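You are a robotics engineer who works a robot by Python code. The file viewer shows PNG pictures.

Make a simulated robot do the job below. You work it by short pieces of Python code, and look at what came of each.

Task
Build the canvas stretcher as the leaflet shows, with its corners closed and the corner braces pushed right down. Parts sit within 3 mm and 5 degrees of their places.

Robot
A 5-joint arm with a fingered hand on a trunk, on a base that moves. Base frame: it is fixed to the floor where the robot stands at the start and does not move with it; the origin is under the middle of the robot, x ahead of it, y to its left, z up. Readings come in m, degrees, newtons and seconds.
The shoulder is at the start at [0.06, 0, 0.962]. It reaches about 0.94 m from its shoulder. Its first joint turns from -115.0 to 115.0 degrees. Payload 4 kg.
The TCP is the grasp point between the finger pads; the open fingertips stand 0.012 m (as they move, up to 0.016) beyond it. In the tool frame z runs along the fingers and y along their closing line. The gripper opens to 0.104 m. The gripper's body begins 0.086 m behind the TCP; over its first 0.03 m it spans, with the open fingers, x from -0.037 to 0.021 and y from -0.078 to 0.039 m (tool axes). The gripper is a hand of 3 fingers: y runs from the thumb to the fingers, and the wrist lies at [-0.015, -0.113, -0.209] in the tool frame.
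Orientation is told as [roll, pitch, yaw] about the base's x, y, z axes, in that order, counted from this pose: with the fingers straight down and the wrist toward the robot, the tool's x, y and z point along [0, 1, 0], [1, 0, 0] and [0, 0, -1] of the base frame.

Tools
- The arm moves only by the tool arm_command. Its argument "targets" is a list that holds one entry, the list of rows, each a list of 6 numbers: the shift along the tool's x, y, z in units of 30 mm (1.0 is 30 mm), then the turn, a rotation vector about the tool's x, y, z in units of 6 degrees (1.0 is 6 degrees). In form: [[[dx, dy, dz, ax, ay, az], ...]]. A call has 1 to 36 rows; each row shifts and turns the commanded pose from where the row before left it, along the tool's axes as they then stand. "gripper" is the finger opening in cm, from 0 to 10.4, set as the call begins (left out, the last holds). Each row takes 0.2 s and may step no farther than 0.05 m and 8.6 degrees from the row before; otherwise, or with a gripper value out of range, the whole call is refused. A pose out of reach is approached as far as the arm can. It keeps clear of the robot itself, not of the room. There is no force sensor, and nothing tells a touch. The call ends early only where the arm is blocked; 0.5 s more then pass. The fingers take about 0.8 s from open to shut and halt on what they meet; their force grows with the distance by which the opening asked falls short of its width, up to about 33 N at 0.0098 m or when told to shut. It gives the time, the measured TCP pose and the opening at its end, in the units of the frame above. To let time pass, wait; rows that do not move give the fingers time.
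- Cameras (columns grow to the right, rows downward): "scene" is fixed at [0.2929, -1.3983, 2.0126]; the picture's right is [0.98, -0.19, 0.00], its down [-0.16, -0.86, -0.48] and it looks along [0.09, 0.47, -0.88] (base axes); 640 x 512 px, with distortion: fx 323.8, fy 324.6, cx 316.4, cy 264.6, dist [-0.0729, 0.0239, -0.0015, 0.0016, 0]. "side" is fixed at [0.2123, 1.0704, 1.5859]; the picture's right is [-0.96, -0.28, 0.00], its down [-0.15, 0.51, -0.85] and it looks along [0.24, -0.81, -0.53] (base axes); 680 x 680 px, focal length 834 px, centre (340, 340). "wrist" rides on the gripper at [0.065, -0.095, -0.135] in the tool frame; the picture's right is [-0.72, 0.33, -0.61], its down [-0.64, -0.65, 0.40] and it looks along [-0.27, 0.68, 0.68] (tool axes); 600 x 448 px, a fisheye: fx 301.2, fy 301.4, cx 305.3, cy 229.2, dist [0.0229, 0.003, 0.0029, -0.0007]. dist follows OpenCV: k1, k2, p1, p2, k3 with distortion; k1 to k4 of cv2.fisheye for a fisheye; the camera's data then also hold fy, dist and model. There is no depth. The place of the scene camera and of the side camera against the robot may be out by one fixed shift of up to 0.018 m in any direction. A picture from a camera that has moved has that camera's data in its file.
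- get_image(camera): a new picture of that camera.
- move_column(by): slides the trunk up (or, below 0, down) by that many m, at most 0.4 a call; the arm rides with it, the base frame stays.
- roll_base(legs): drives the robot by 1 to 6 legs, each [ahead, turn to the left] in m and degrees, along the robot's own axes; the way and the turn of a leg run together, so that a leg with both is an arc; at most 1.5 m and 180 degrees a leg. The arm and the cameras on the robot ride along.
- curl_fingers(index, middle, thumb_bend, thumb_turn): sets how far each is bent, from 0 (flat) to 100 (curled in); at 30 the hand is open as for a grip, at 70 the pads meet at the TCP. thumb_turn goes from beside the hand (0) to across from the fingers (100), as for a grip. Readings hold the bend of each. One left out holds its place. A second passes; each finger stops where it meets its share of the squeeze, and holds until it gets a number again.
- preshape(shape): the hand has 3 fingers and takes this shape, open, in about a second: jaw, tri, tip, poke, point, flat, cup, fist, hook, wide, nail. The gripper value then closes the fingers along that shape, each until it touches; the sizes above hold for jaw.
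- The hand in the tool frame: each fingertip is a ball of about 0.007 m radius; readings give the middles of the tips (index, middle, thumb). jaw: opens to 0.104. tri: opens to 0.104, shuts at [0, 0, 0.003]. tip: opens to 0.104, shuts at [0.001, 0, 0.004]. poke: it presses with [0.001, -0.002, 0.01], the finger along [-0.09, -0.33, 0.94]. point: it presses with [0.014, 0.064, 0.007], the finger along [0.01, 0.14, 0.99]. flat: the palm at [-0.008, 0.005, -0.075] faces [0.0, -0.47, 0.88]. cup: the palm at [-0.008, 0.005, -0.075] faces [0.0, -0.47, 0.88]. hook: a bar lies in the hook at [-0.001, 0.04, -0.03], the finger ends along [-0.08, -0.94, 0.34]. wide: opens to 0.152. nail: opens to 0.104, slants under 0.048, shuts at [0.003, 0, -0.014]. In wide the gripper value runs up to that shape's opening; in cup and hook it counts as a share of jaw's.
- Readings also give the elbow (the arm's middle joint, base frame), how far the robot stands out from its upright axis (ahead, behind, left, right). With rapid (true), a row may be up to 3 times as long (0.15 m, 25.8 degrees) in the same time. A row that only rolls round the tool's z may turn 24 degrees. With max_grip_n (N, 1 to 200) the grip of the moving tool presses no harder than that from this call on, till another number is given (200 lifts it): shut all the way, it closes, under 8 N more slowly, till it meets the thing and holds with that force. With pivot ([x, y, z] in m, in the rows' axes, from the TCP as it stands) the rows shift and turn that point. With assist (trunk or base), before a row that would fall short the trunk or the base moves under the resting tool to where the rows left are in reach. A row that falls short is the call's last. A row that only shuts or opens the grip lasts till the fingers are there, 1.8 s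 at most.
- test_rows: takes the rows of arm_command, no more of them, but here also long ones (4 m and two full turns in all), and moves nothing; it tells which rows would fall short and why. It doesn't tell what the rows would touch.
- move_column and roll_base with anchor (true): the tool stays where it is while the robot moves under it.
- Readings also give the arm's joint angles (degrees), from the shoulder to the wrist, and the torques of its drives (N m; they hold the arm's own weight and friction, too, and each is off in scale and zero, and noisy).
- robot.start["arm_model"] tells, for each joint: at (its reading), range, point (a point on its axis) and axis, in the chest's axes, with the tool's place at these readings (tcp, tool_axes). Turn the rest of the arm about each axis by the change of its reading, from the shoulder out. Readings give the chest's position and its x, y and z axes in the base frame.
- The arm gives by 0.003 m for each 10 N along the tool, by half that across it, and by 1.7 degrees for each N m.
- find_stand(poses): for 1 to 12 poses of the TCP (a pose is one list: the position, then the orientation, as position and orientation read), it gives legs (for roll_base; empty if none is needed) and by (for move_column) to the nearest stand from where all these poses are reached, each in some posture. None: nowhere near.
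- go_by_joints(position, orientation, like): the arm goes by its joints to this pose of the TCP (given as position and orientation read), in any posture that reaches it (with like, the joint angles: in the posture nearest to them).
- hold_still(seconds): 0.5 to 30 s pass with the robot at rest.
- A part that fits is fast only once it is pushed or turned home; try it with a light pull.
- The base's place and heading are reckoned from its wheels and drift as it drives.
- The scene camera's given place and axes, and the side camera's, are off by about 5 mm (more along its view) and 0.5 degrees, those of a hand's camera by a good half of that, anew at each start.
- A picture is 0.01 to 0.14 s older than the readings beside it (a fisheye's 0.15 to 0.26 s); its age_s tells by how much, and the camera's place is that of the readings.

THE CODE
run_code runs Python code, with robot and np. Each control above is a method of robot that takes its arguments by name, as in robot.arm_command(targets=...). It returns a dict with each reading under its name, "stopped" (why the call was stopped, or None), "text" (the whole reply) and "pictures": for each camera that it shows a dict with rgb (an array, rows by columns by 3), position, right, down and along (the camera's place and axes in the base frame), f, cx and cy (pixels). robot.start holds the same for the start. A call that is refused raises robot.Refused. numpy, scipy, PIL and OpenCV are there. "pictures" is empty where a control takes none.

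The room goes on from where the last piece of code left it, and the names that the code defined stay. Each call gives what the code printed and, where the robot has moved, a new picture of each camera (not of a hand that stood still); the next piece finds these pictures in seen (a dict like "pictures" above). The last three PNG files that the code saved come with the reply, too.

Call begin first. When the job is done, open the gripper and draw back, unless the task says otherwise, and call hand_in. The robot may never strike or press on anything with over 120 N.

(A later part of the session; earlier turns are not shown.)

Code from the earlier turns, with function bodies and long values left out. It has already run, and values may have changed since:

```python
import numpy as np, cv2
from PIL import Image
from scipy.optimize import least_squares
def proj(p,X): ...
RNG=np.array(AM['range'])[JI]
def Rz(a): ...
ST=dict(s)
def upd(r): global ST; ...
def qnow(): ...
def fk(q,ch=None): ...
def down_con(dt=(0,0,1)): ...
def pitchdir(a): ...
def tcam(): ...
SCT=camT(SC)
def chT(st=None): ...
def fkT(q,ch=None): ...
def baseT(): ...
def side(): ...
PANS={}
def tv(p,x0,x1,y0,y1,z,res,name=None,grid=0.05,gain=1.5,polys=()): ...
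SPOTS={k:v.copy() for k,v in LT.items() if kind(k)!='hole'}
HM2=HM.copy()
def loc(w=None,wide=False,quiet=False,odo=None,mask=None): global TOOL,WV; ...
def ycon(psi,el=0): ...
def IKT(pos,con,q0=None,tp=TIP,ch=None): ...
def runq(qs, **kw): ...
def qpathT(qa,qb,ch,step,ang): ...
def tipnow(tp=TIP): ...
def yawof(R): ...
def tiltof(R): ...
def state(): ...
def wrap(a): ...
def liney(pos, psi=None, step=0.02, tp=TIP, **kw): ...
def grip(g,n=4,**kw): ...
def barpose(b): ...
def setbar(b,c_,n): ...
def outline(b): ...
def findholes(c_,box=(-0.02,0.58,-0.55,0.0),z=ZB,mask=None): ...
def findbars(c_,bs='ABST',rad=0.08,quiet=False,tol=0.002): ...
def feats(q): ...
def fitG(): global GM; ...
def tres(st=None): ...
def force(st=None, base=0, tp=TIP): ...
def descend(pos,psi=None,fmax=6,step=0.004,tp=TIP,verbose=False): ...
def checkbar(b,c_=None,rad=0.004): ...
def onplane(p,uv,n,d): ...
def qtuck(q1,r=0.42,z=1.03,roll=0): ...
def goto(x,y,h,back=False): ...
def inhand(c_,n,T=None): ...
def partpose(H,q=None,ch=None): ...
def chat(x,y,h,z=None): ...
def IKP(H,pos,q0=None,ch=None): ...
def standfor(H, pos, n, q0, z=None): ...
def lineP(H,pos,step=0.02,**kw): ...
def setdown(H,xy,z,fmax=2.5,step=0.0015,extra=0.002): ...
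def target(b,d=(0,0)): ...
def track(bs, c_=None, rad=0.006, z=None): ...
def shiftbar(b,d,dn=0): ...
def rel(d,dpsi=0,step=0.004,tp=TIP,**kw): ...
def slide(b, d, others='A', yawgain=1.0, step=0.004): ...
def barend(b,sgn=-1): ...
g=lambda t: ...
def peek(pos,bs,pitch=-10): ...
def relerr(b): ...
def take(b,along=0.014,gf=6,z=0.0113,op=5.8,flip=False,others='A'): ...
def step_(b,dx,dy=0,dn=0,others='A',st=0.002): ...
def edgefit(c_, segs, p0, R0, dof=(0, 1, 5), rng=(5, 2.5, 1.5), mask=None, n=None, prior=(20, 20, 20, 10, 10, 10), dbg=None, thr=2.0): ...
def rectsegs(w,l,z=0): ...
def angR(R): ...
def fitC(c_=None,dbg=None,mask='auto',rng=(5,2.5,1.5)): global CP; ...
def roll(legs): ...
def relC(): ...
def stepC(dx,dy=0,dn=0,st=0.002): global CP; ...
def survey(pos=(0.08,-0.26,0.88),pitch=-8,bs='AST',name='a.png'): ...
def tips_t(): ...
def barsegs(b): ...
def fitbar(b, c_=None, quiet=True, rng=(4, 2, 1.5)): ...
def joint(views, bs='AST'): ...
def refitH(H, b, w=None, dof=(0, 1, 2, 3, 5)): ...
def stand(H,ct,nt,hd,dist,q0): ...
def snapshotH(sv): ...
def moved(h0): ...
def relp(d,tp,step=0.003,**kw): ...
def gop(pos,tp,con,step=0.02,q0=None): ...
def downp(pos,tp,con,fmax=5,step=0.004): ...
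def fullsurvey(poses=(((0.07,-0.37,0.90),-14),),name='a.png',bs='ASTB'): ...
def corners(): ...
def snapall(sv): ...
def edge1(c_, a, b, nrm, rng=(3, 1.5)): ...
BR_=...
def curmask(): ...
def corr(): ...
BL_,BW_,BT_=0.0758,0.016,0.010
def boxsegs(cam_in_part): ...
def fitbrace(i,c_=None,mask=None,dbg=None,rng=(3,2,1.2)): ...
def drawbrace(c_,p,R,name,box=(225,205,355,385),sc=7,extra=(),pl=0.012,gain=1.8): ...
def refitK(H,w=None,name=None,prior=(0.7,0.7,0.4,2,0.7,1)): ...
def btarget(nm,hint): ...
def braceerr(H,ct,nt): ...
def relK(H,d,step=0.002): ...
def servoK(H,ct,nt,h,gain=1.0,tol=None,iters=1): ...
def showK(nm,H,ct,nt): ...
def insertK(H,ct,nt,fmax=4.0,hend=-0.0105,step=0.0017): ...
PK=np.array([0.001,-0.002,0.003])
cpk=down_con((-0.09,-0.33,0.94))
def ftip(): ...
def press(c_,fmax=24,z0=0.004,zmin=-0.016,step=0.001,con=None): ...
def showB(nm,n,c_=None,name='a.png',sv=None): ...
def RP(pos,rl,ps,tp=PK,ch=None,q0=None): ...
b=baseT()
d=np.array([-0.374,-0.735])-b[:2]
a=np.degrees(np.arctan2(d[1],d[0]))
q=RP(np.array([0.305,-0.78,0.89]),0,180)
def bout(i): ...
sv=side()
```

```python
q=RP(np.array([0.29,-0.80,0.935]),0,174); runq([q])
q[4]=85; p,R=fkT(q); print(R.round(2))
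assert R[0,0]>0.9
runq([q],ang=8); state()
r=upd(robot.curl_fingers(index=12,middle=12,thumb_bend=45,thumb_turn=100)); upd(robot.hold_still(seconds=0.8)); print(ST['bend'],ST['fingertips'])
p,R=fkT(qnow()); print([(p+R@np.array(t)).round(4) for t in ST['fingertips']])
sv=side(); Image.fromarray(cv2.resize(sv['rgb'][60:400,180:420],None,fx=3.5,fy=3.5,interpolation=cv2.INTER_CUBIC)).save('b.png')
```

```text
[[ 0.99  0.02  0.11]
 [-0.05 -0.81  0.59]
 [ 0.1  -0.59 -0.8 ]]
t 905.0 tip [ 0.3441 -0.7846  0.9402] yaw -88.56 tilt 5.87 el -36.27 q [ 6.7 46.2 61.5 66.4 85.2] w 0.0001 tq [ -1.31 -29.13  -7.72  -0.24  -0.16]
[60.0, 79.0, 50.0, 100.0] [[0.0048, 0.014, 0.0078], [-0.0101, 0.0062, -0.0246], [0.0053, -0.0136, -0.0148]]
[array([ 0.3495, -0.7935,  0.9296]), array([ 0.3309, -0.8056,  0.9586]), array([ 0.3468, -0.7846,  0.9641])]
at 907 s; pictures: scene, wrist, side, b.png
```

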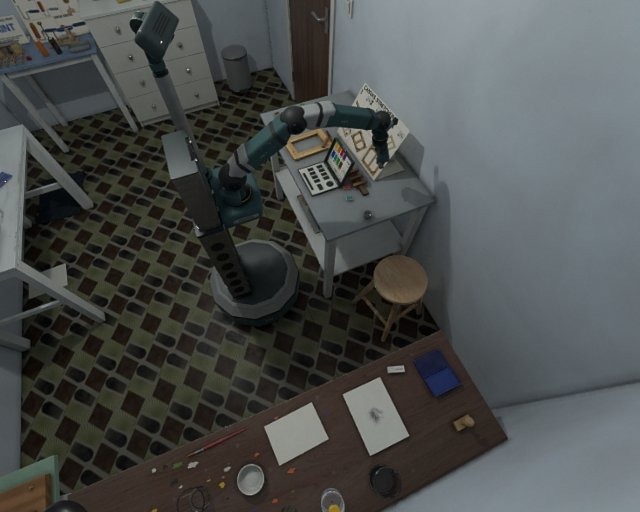

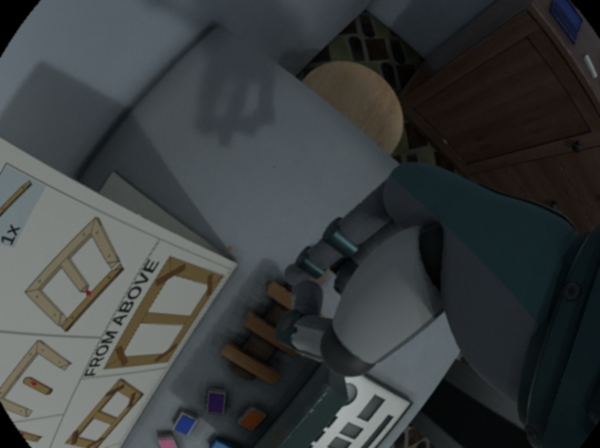

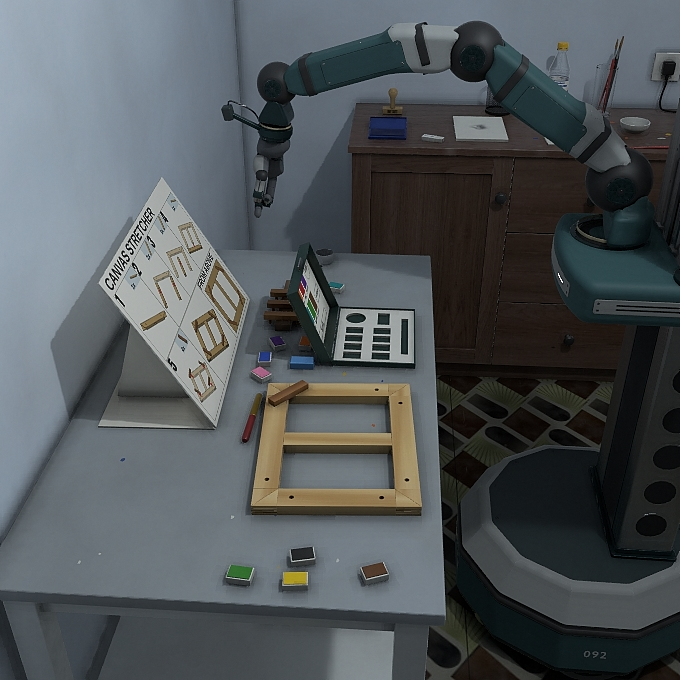

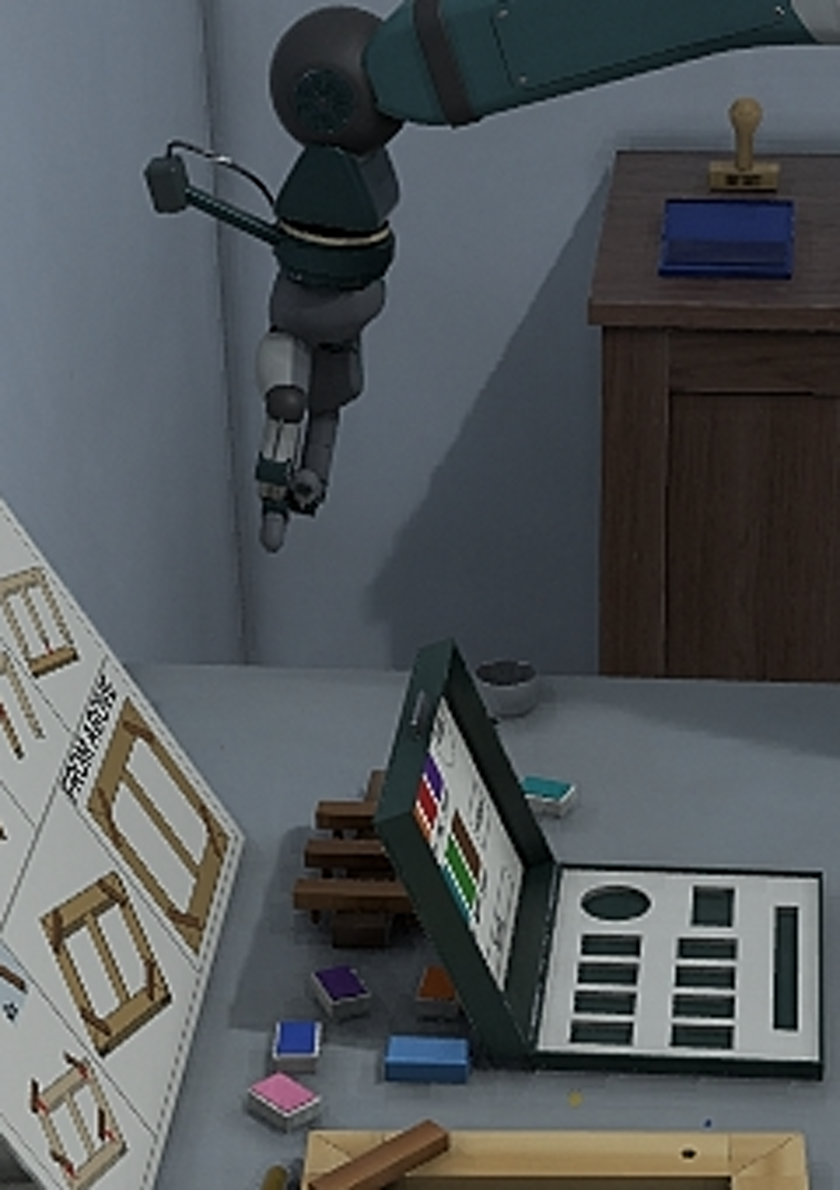

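```python
print(r['text'][:500])
upd(robot.preshape(shape='jaw')); grip(10.4,5); print(ST['bend'],ST['fingertips'])
r=upd(robot.curl_fingers(index=14,middle=14)); upd(robot.hold_still(seconds=0.8)); print(ST['bend'],ST['fingertips'])
p,R=fkT(qnow()); print([(p+R@np.array(t)).round(4) for t in ST['fingertips']])
sv=side(); Image.fromarray(cv2.resize(sv['rgb'][60:400,180:420],None,fx=3.5,fy=3.5,interpolation=cv2.INTER_CUBIC)).save('b.png')
```

```text
clock: 906.3
position: [0.7686, -0.3606, 0.9426]
orientation: [7.1, 36.2, -77.7]
gripper_width: 0.021
shape: fingers
bend: [62.0, 85.0, 100.0, 99.0]
fingertips: [[0.0051, 0.0107, 0.0057], [-0.0101, -0.0005, -0.0345], [0.0061, -0.0068, -0.0259]]
joint angles: [6.7, 46.2, 0.0, 61.4, 0.0, 66.5, 85.0]
joint torques: [-0.88, -29.3, 3.01, -7.12, -0.11, -0.25, -0.07]
elbow: [0.3858, -0.4159, 1.245]
trunk travel left (down, up): [-0.554, 0.436]
robot x, y, heading: [0.0547, -0.441, 9.4]
stands out: [0.7
[31.0, 30.0, 33.0, 97.0] [[0.006, 0.0581, 0.0028], [-0.0114, 0.0591, 0.0036], [0.0015, -0.0599, 0.002]]
[20.0, 15.0, 34.0, 97.0] [[0.008, 0.0735, -0.0036], [-0.0104, 0.0848, -0.0041], [0.0008, -0.06, 0.0016]]
[array([ 0.3528, -0.8483,  0.9039]), array([ 0.3347, -0.8569,  0.8957]), array([ 0.3431, -0.7373,  0.9779])]
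at 911 s; pictures: scene, wrist, side, b.png
```

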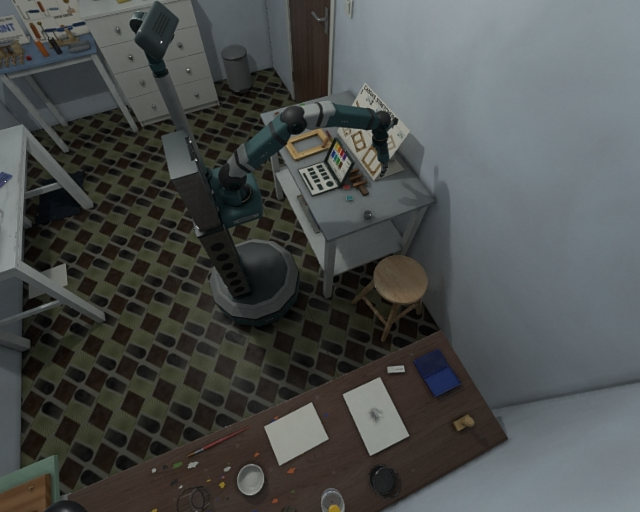

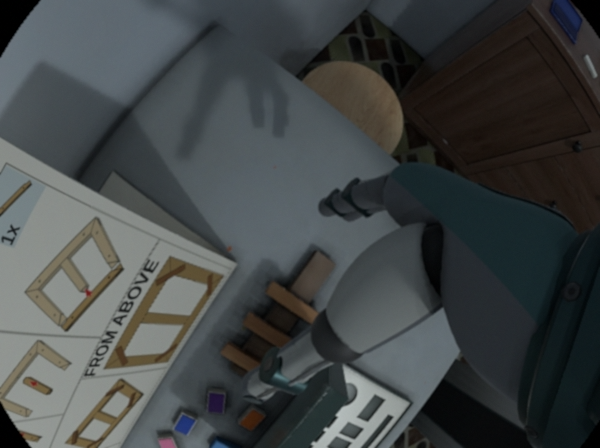

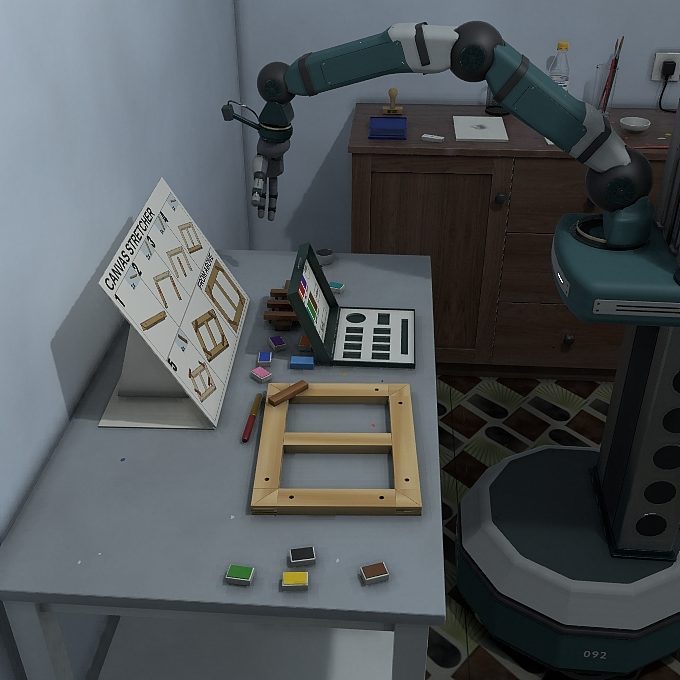

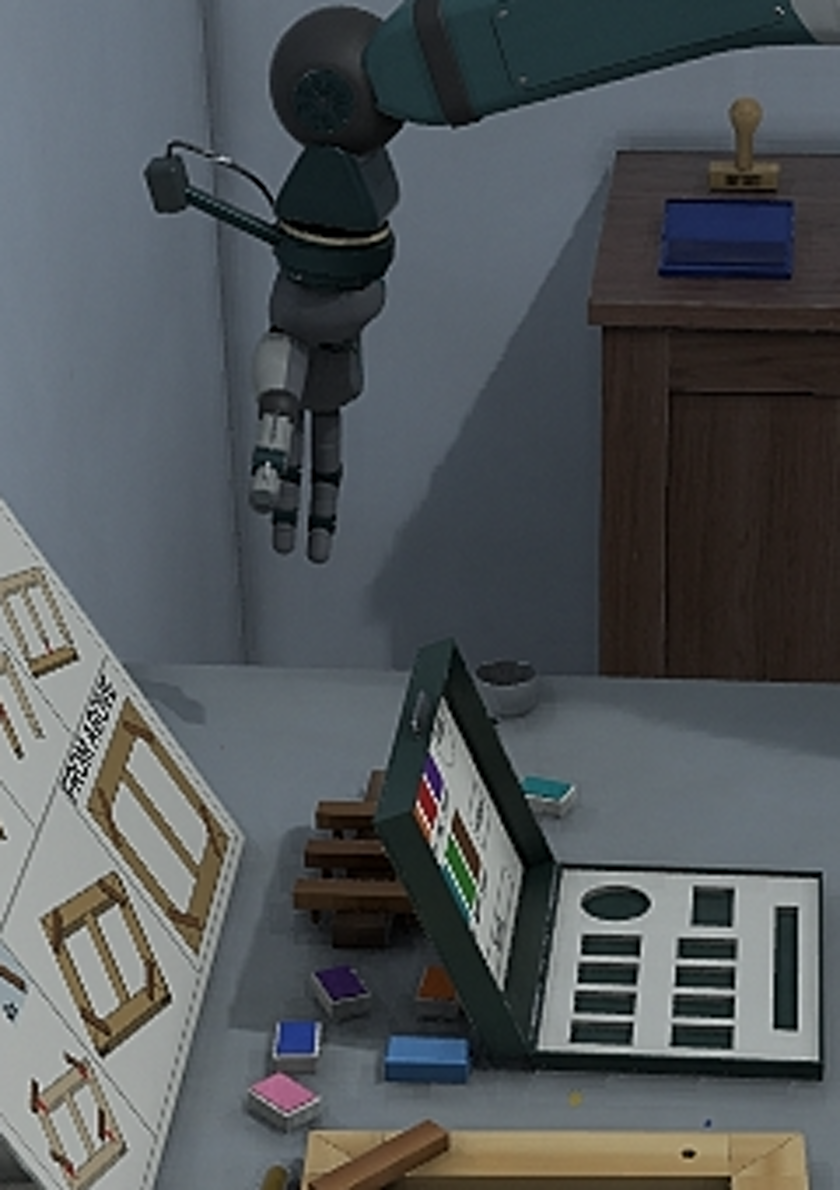

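```python
grip(10.4,3,max_grip_n=200)
for i in range(2):
    r=upd(robot.curl_fingers(index=10,middle=10)); upd(robot.hold_still(seconds=1.0)); print(ST['bend'],ST['fingertips'])
p,R=fkT(qnow()); print([(p+R@np.array(t)).round(4) for t in ST['fingertips']])
```

```text
[9.0, 10.0, 33.0, 99.0] [[0.0105, 0.0861, -0.0139], [-0.0119, 0.0921, -0.0067], [0.0005, -0.0599, 0.0012]]
[9.0, 10.0, 33.0, 99.0] [[0.0105, 0.0861, -0.0139], [-0.0119, 0.0921, -0.0067], [0.0005, -0.0599, 0.0012]]
[array([ 0.3544, -0.8647,  0.9049]), array([ 0.3331, -0.8642,  0.8933]), array([ 0.3428, -0.7376,  0.9782])]
at 916 s; pictures: scene, wrist, side
```

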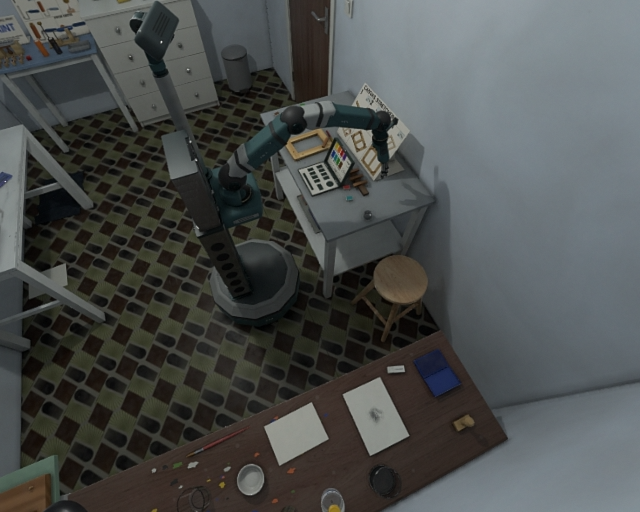

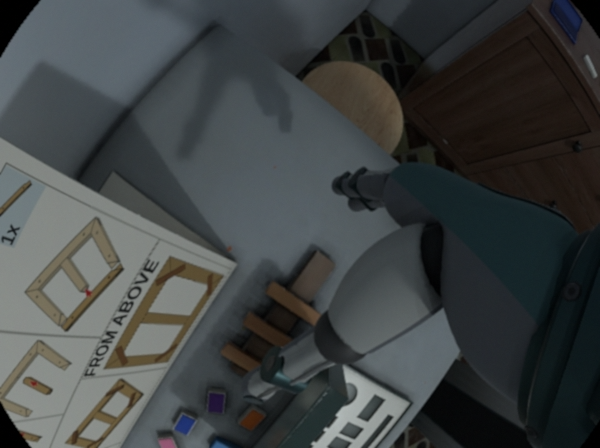

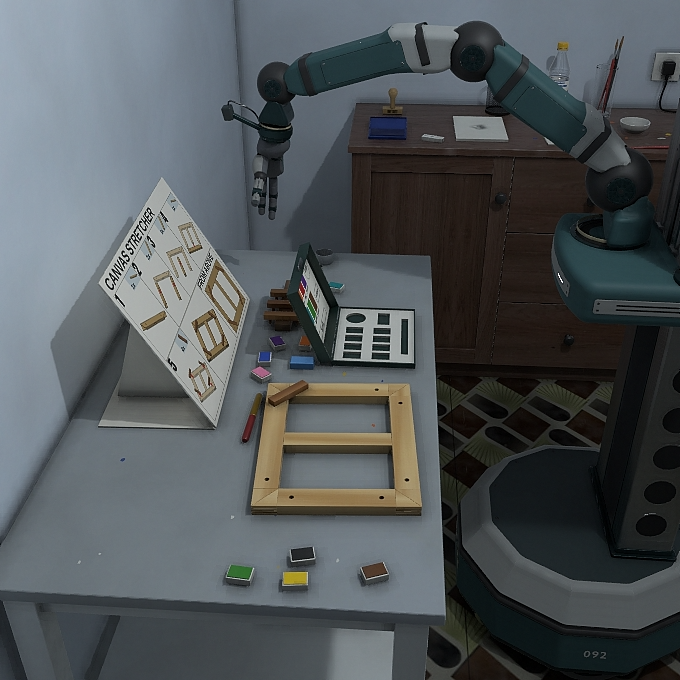

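```python
upd(robot.preshape(shape='wide')); upd(robot.hold_still(seconds=1.0)); print(ST['bend'],ST['fingertips'],ST['gripper_width'])
p,R=fkT(qnow()); print([(p+R@np.array(t)).round(4) for t in ST['fingertips']])
sv=side(); Image.fromarray(cv2.resize(sv['rgb'][60:400,180:420],None,fx=3.5,fy=3.5,interpolation=cv2.INTER_CUBIC)).save('b.png')
```

```text
[14.0, 16.0, 0.0, 100.0] [[0.0058, 0.0826, -0.0143], [-0.0111, 0.083, -0.0146], [-0.0005, -0.0844, -0.016]] 0.1515
[array([ 0.3496, -0.8619,  0.9068]), array([ 0.3328, -0.8616,  0.9051]), array([ 0.3393, -0.728 ,  1.0063])]
at 918 s; pictures: scene, wrist, side, b.png
```

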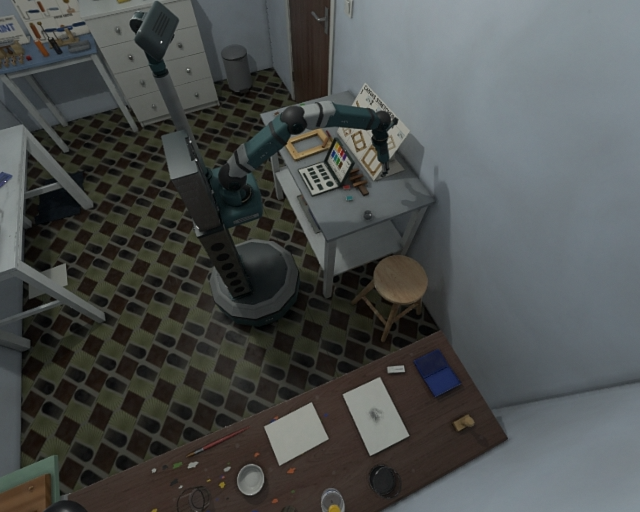

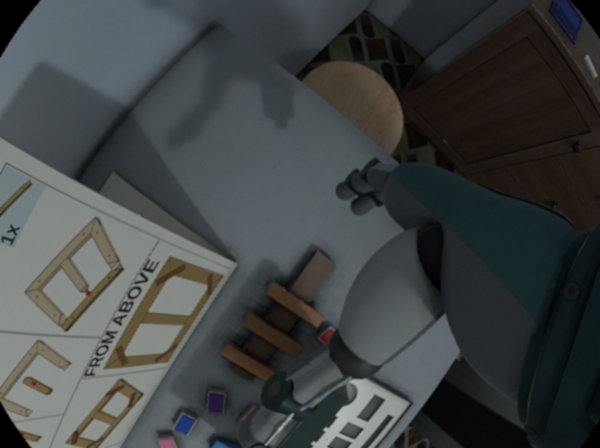

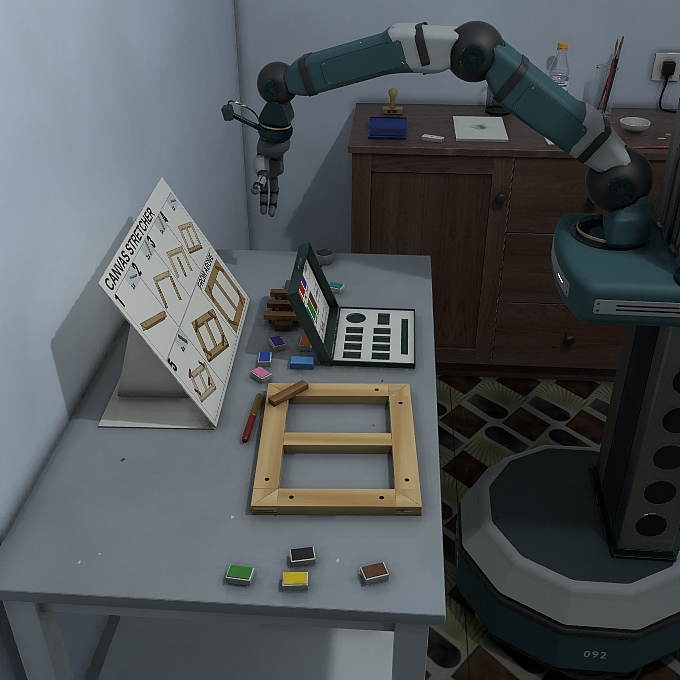

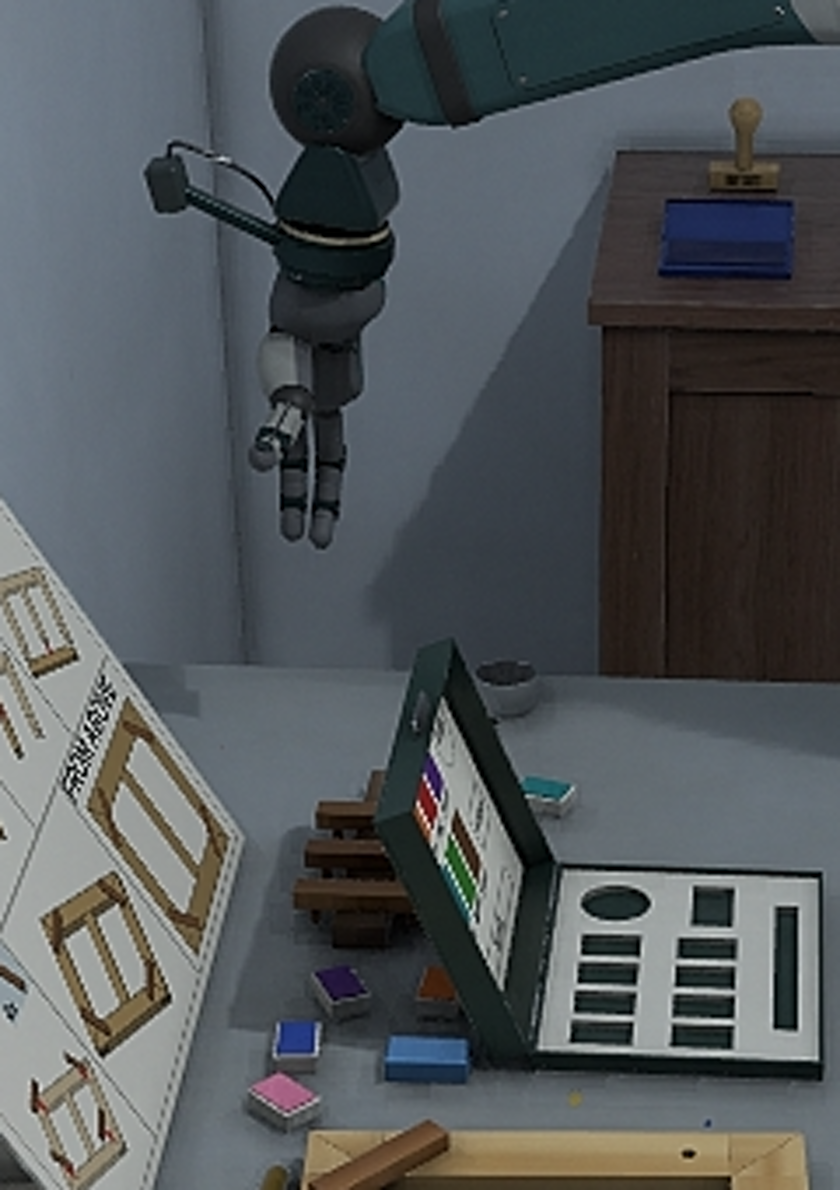

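```python
HM5=np.zeros((448,600),np.uint8)
cv2.fillPoly(HM5,[np.array([(331,186),(343,163),(383,153),(420,157),(600,220),(600,448),(232,448),(233,403),(263,366),(326,343),(331,308),(356,258),(385,226),(347,220)],np.int32)],1)
PD=np.array([-0.0027,0.0828,-0.0145])
def PQ(pos,yaw=0,ps=186,q0=None):
    ch=chT(); q0=qnow() if q0 is None else q0
    def f(x):
        p,R=fk([x[0],x[1],x[2],ps-x[1]-x[2],x[3]],ch); return np.r_[p+R@PD-pos,0.1*(np.arctan2(R[1,0],R[0,0])-np.radians(yaw))]
    r=least_squares(f,q0[[0,1,2,4]]); x=r.x; assert np.abs(r.fun).max()<1e-4,(x,r.fun)
    return np.array([x[0],x[1],x[2],ps-x[1]-x[2],x[3]])
def pline(pos,yaw=0,step=0.01,ps=186):
    a=tipnow(PD); pos=np.array(pos,float); n=max(1,int(np.ceil(np.linalg.norm(pos-a)/step))); q=qnow(); qs=[]; p0=q[1:4].sum(); R=fkT(q)[1]; y0=np.degrees(np.arctan2(R[1,0],R[0,0]))
    for i in range(1,n+1): q=PQ(a+(pos-a)*i/n,y0+(yaw-y0)*i/n,p0+(ps-p0)*i/n,q); qs.append(q)
    return runq(qs)
def pvis():
    p,R=TOOL; return p+R@PD
print(tipnow(PD))
pline([0.31,-0.85,0.85]); state()
pline([0.30,-0.80,0.82]); f0=force(tp=PD); print(f0)
loc(mask=HM5); print(pvis(),tipnow(PD))
for i in (1,2,3): fitbrace(i,mask=HM5)
sv=side(); im=sv['rgb'].copy()
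Image.fromarray(cv2.resize(im[120:400,180:420],None,fx=4,fy=4,interpolation=cv2.INTER_CUBIC)).save('b.png')
```

```text
[ 0.3411 -0.8618  0.906 ]
t 919.8 tip [ 0.3155 -0.7737  0.8852] yaw -94.98 tilt -5.85 el -37.44 q [ 6.1 53.7 56.6 75.6 83.4] w 0.1515 tq [ -1.28 -30.94  -7.23  -0.07  -0.12]
[ 0.0548  0.0541 -0.5746]
loc n 3 res {} corr [ 0.43  0.45 -0.43  0.01 -0.01  0.06  0.43  0.45  0.03] tool [ 0.3087 -0.7222  0.858 ] [ -7.39  37.05 -93.89]
[ 0.3028 -0.7969  0.8198] [ 0.3009 -0.7983  0.8202]
brace 1 [ 0.2897 -0.6716] n 0.16 moved 0.1 res 0.13 pts 109
brace 2 [ 0.2899 -0.7169] n 0.29 moved 0.3 res 0.27 pts 96
brace 3 [ 0.29   -0.7618] n 0.51 moved 0.3 res 0.32 pts 109
at 922 s; pictures: scene, wrist, side, b.png
```

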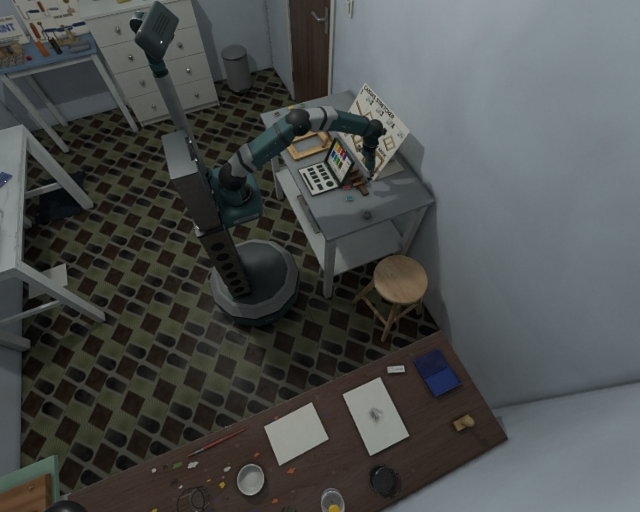

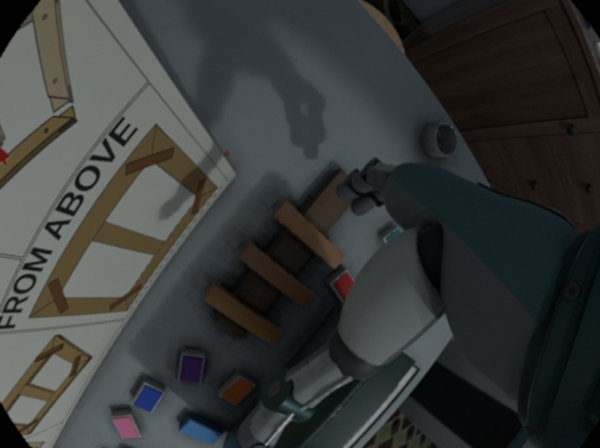

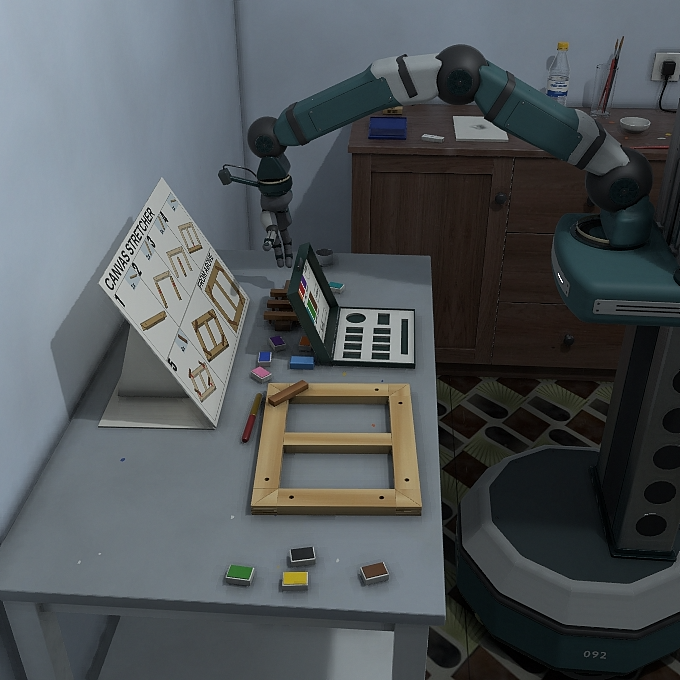

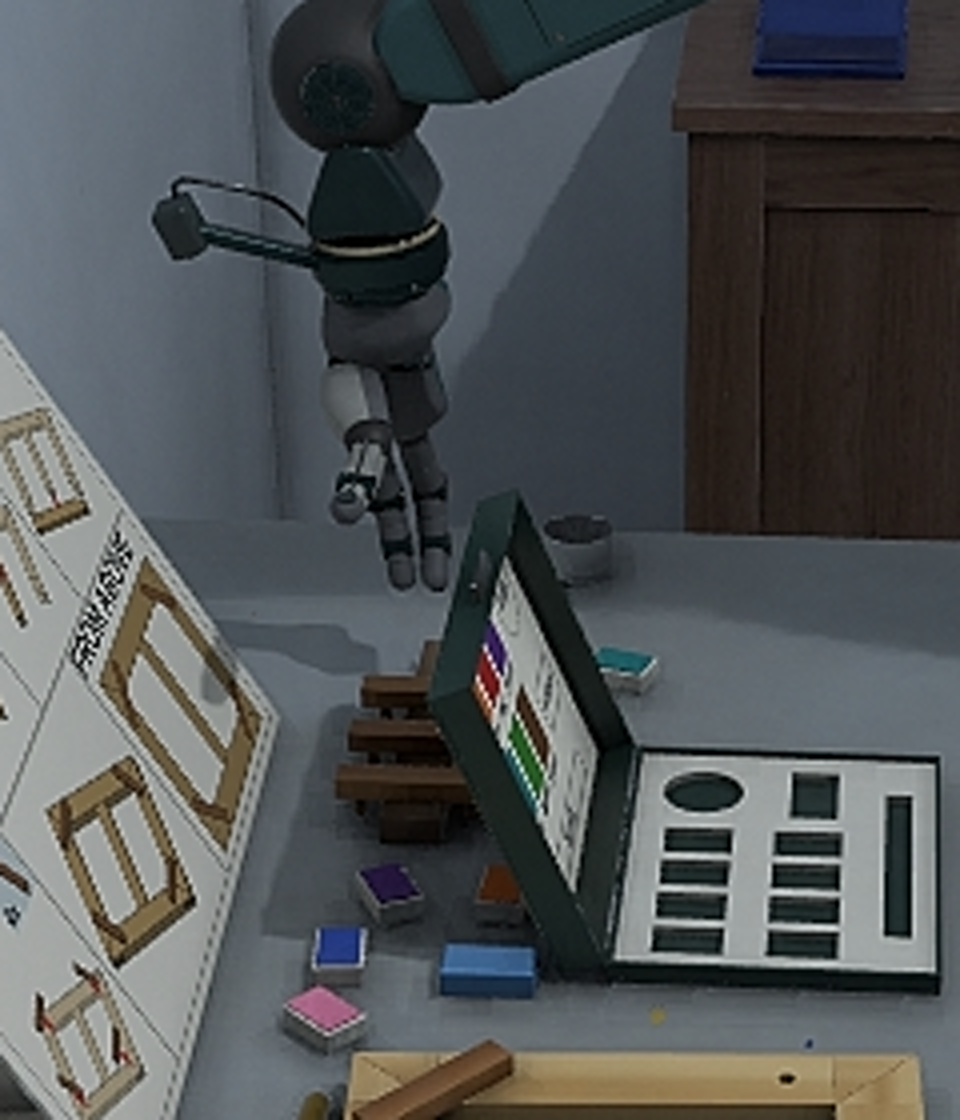

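```python
def pchk(f0,lim=4):
    f=force(tp=PD)-f0
    if np.linalg.norm(f)>lim: raise Exception('force %s'%f)
    return f
def ploc(bs=(1,2,3)):
    loc(mask=HM5,quiet=True); print('paddle',pvis().round(4),'F',(force(tp=PD)-f0).round(1))
    for i in bs: fitbrace(i,mask=HM5)
def pto(pos,yaw=0,step=0.01):
    pline(np.array(pos)-PC,yaw,step)
PC=pvis()-tipnow(PD)
pto([0.293,-0.76,0.805]); pchk(f0); pto([0.293,-0.738,0.793]); pchk(f0); ploc(); PC=0.5*PC+0.5*(pvis()-tipnow(PD))
pto([0.293,-0.738,0.783],step=0.004); pchk(f0); pto([0.293,-0.738,0.7765],step=0.003); pchk(f0); ploc()
def pshow():
    crop_=WV['rgb'][110:330,230:430]; o=cv2.resize(np.clip(crop_*2.0,0,255).astype(np.uint8),None,fx=5,fy=5,interpolation=cv2.INTER_CUBIC)
    for i in(1,2,3):
        if i in BR_:
            u=(proj(WV,np.array(bout(i)))-[230,110]+0.5)*5; cv2.polylines(o,[u.astype(np.int32)],True,(255,0,0),1,cv2.LINE_AA)
    Image.fromarray(o).save('a.png')
pshow()
```

```text
paddle [ 0.2922 -0.7391  0.7938] F [-0.1 -0.3 -0. ]
brace 1 [ 0.2899 -0.672 ] n 0.34 moved 0.4 res 0.20 pts 91
brace 2 [ 0.2902 -0.7172] n 0.35 moved 0.4 res 0.20 pts 104
brace 3 [ 0.2901 -0.7622] n -0.10 moved 0.5 res 0.23 pts 44
paddle [ 0.2927 -0.7375  0.7763] F [-0.3  0.4 -0.8]
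brace 1 [ 0.2896 -0.6719] n 0.21 moved 0.4 res 0.22 pts 94
brace 2 [ 0.2896 -0.7171] n 0.00 moved 0.6 res 0.17 pts 87
brace 3 [ 0.2896 -0.7619] n -0.62 moved 0.6 res 0.21 pts 37
at 927 s; pictures: scene, wrist, side, a.png
```

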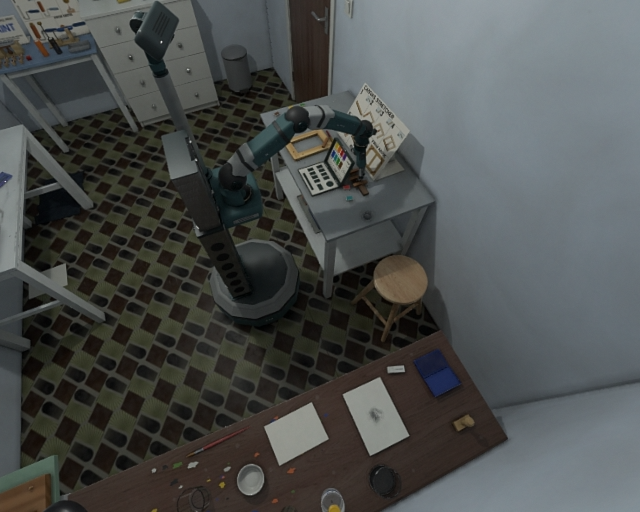

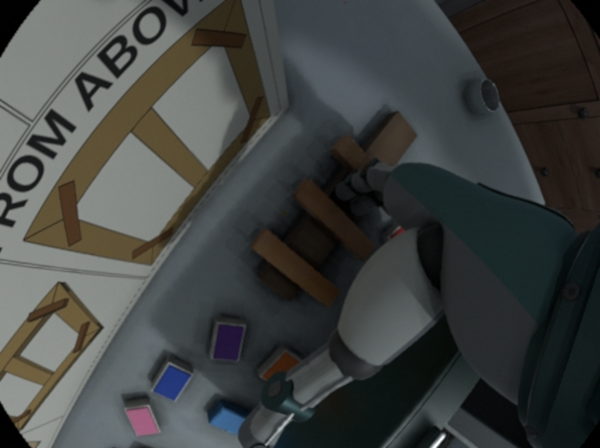

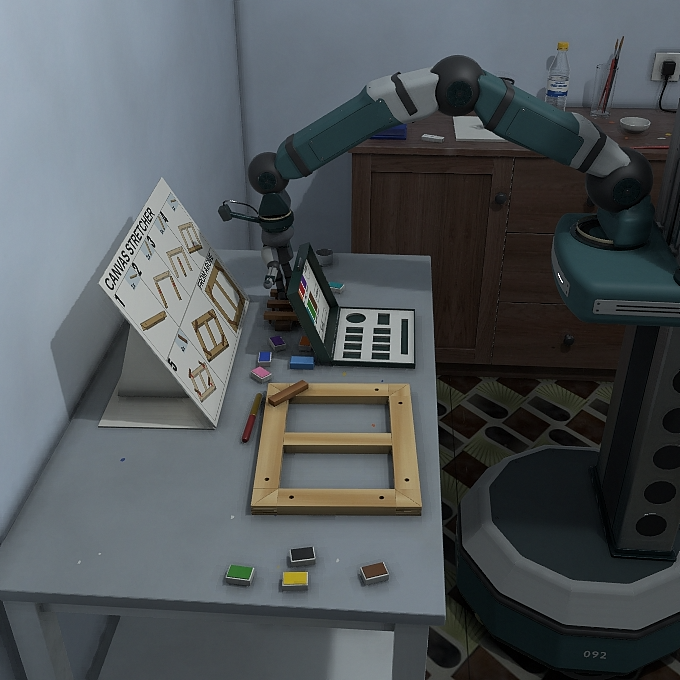

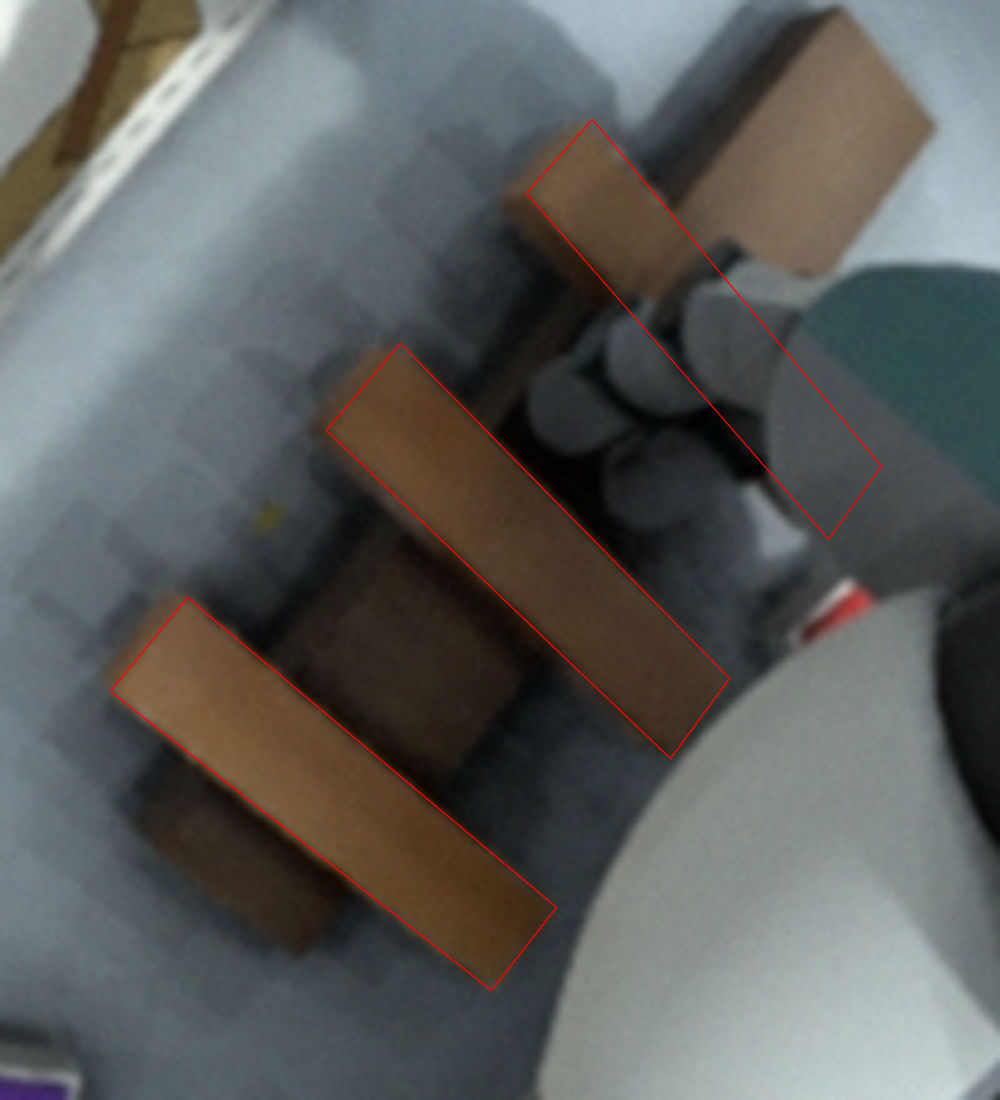

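```python
pto([0.293,-0.747,0.7763],step=0.003); print(pchk(f0))
pto([0.293,-0.755,0.7763],step=0.003); print(pchk(f0))
BR_[3]=(BR_[3][0]+[0,-0.009,0],0.)
ploc((1,2)); fitbrace(3,mask=HM5,rng=(6,3,1.5)); pshow()
```

```text
[-0.1418  0.3251 -0.232 ]
[-0.152  -0.0672 -0.1791]
paddle [ 0.2931 -0.7545  0.7767] F [-0.3  0.3  0.1]
brace 1 [ 0.2899 -0.6721] n 0.27 moved 0.5 res 0.23 pts 93
brace 2 [ 0.29   -0.7172] n 0.58 moved 0.4 res 0.30 pts 90
brace 3 [ 0.2902 -0.773 ] n 4.74 moved 2.3 res 0.20 pts 36
at 930 s; pictures: scene, wrist, side, a.png
```

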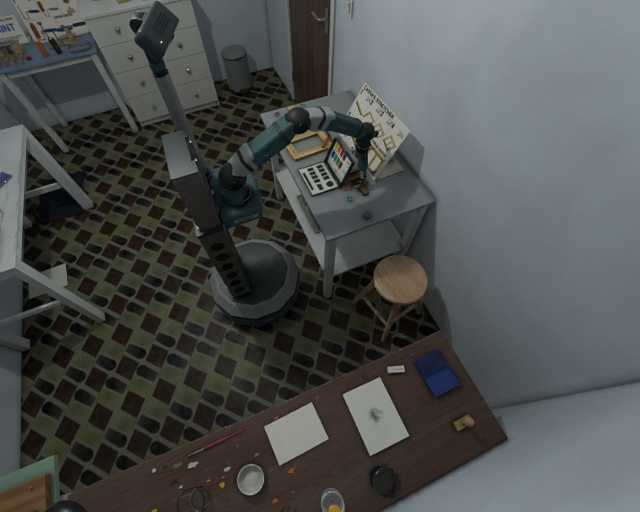

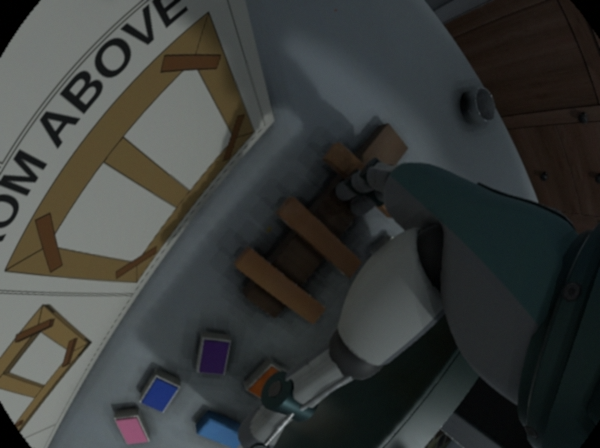

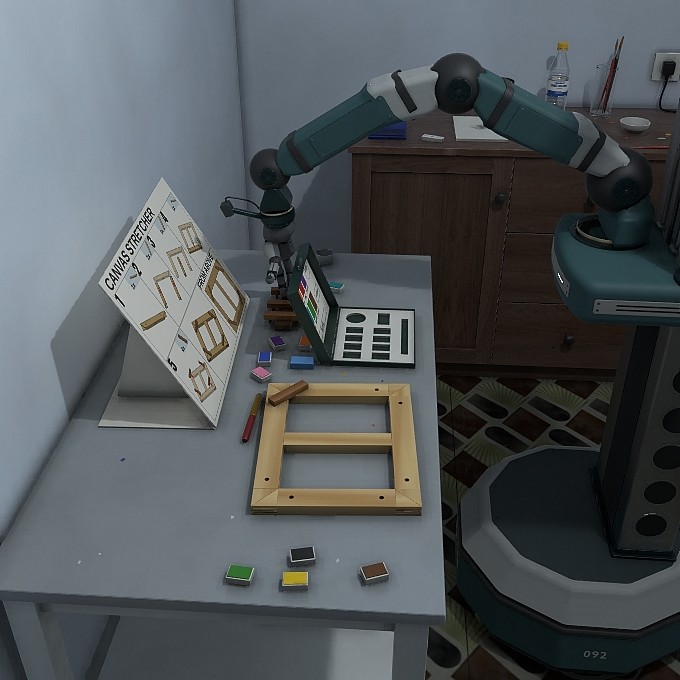

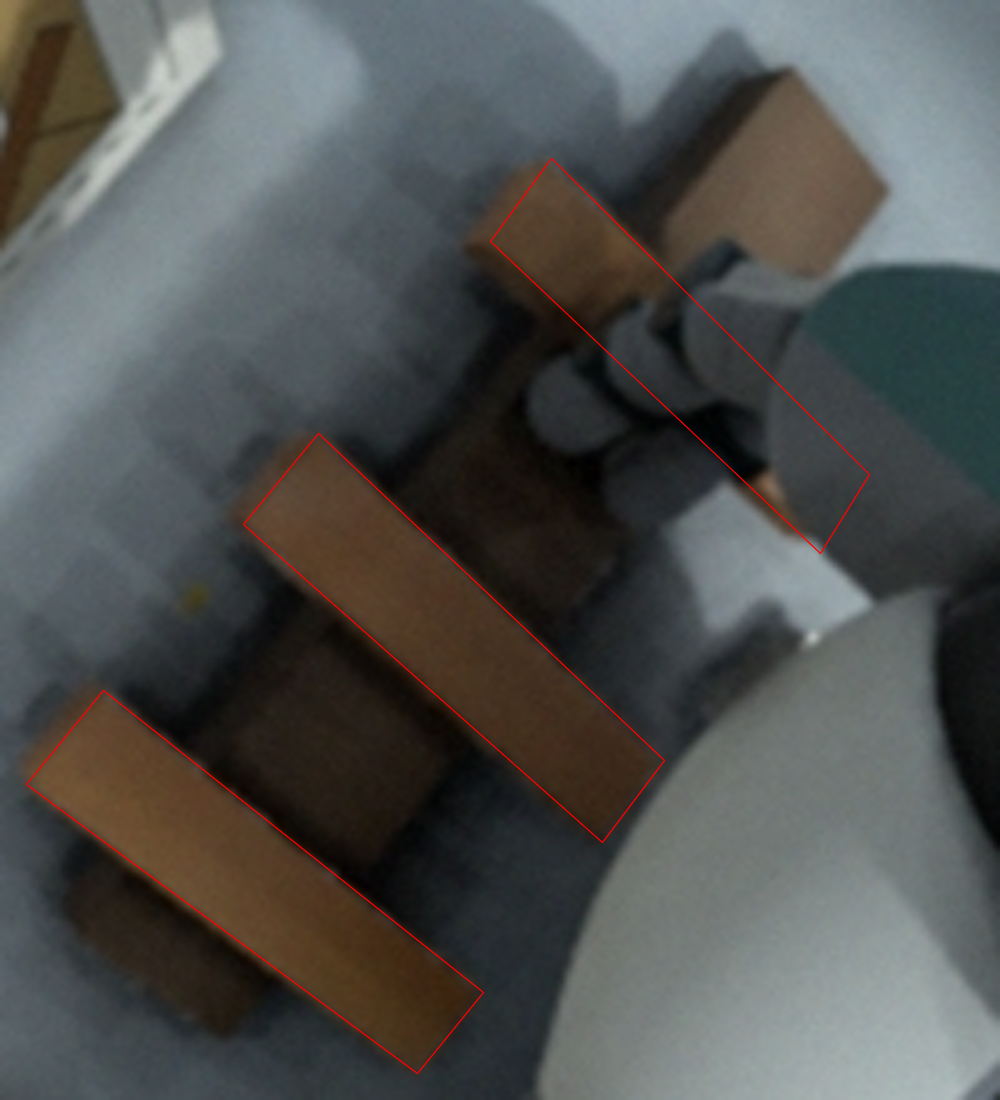

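```python
def pushb(i,yend,yaw=-3,others=(),x=0.293,st=0.012):
    while True:
        yb=BR_[i][0][1]; rem=yb-yend
        if rem<0.001: break
        d=min(st,rem); yp=pvis()[1]
        pto([x,yp-d,0.7763],yaw,step=0.003); pchk(f0); loc(mask=HM5,quiet=True)
        BR_[i]=(BR_[i][0]+[0,pvis()[1]-yp,0],BR_[i][1]); print('paddle',pvis().round(4),end=' '); fitbrace(i,mask=HM5,rng=(4,2,1.2))
        if abs(BR_[i][1])>12: print('skewed'); break
pushb(3,-0.812); ploc((1,2)); pshow()
```

```text
paddle [ 0.2939 -0.7667  0.7752] brace 3 [ 0.2924 -0.7854] n 8.11 moved 2.2 res 0.14 pts 45
paddle [ 0.2914 -0.7777  0.7765] brace 3 [ 0.292  -0.7973] n 10.14 moved 1.0 res 0.19 pts 46
paddle [ 0.2924 -0.79    0.7762] brace 3 [ 0.293  -0.8092] n 8.83 moved 1.1 res 0.14 pts 46
paddle [ 0.2933 -0.7918  0.7763] brace 3 [ 0.2935 -0.8112] n 9.30 moved 0.6 res 0.17 pts 46
paddle [ 0.2934 -0.7919  0.7762] F [-0.2 -0.3  0.1]
brace 1 [ 0.2899 -0.6714] n 0.20 moved 0.8 res 0.17 pts 124
brace 2 [ 0.29   -0.7167] n 0.29 moved 0.5 res 0.28 pts 88
at 937 s; pictures: scene, wrist, side, a.png
```

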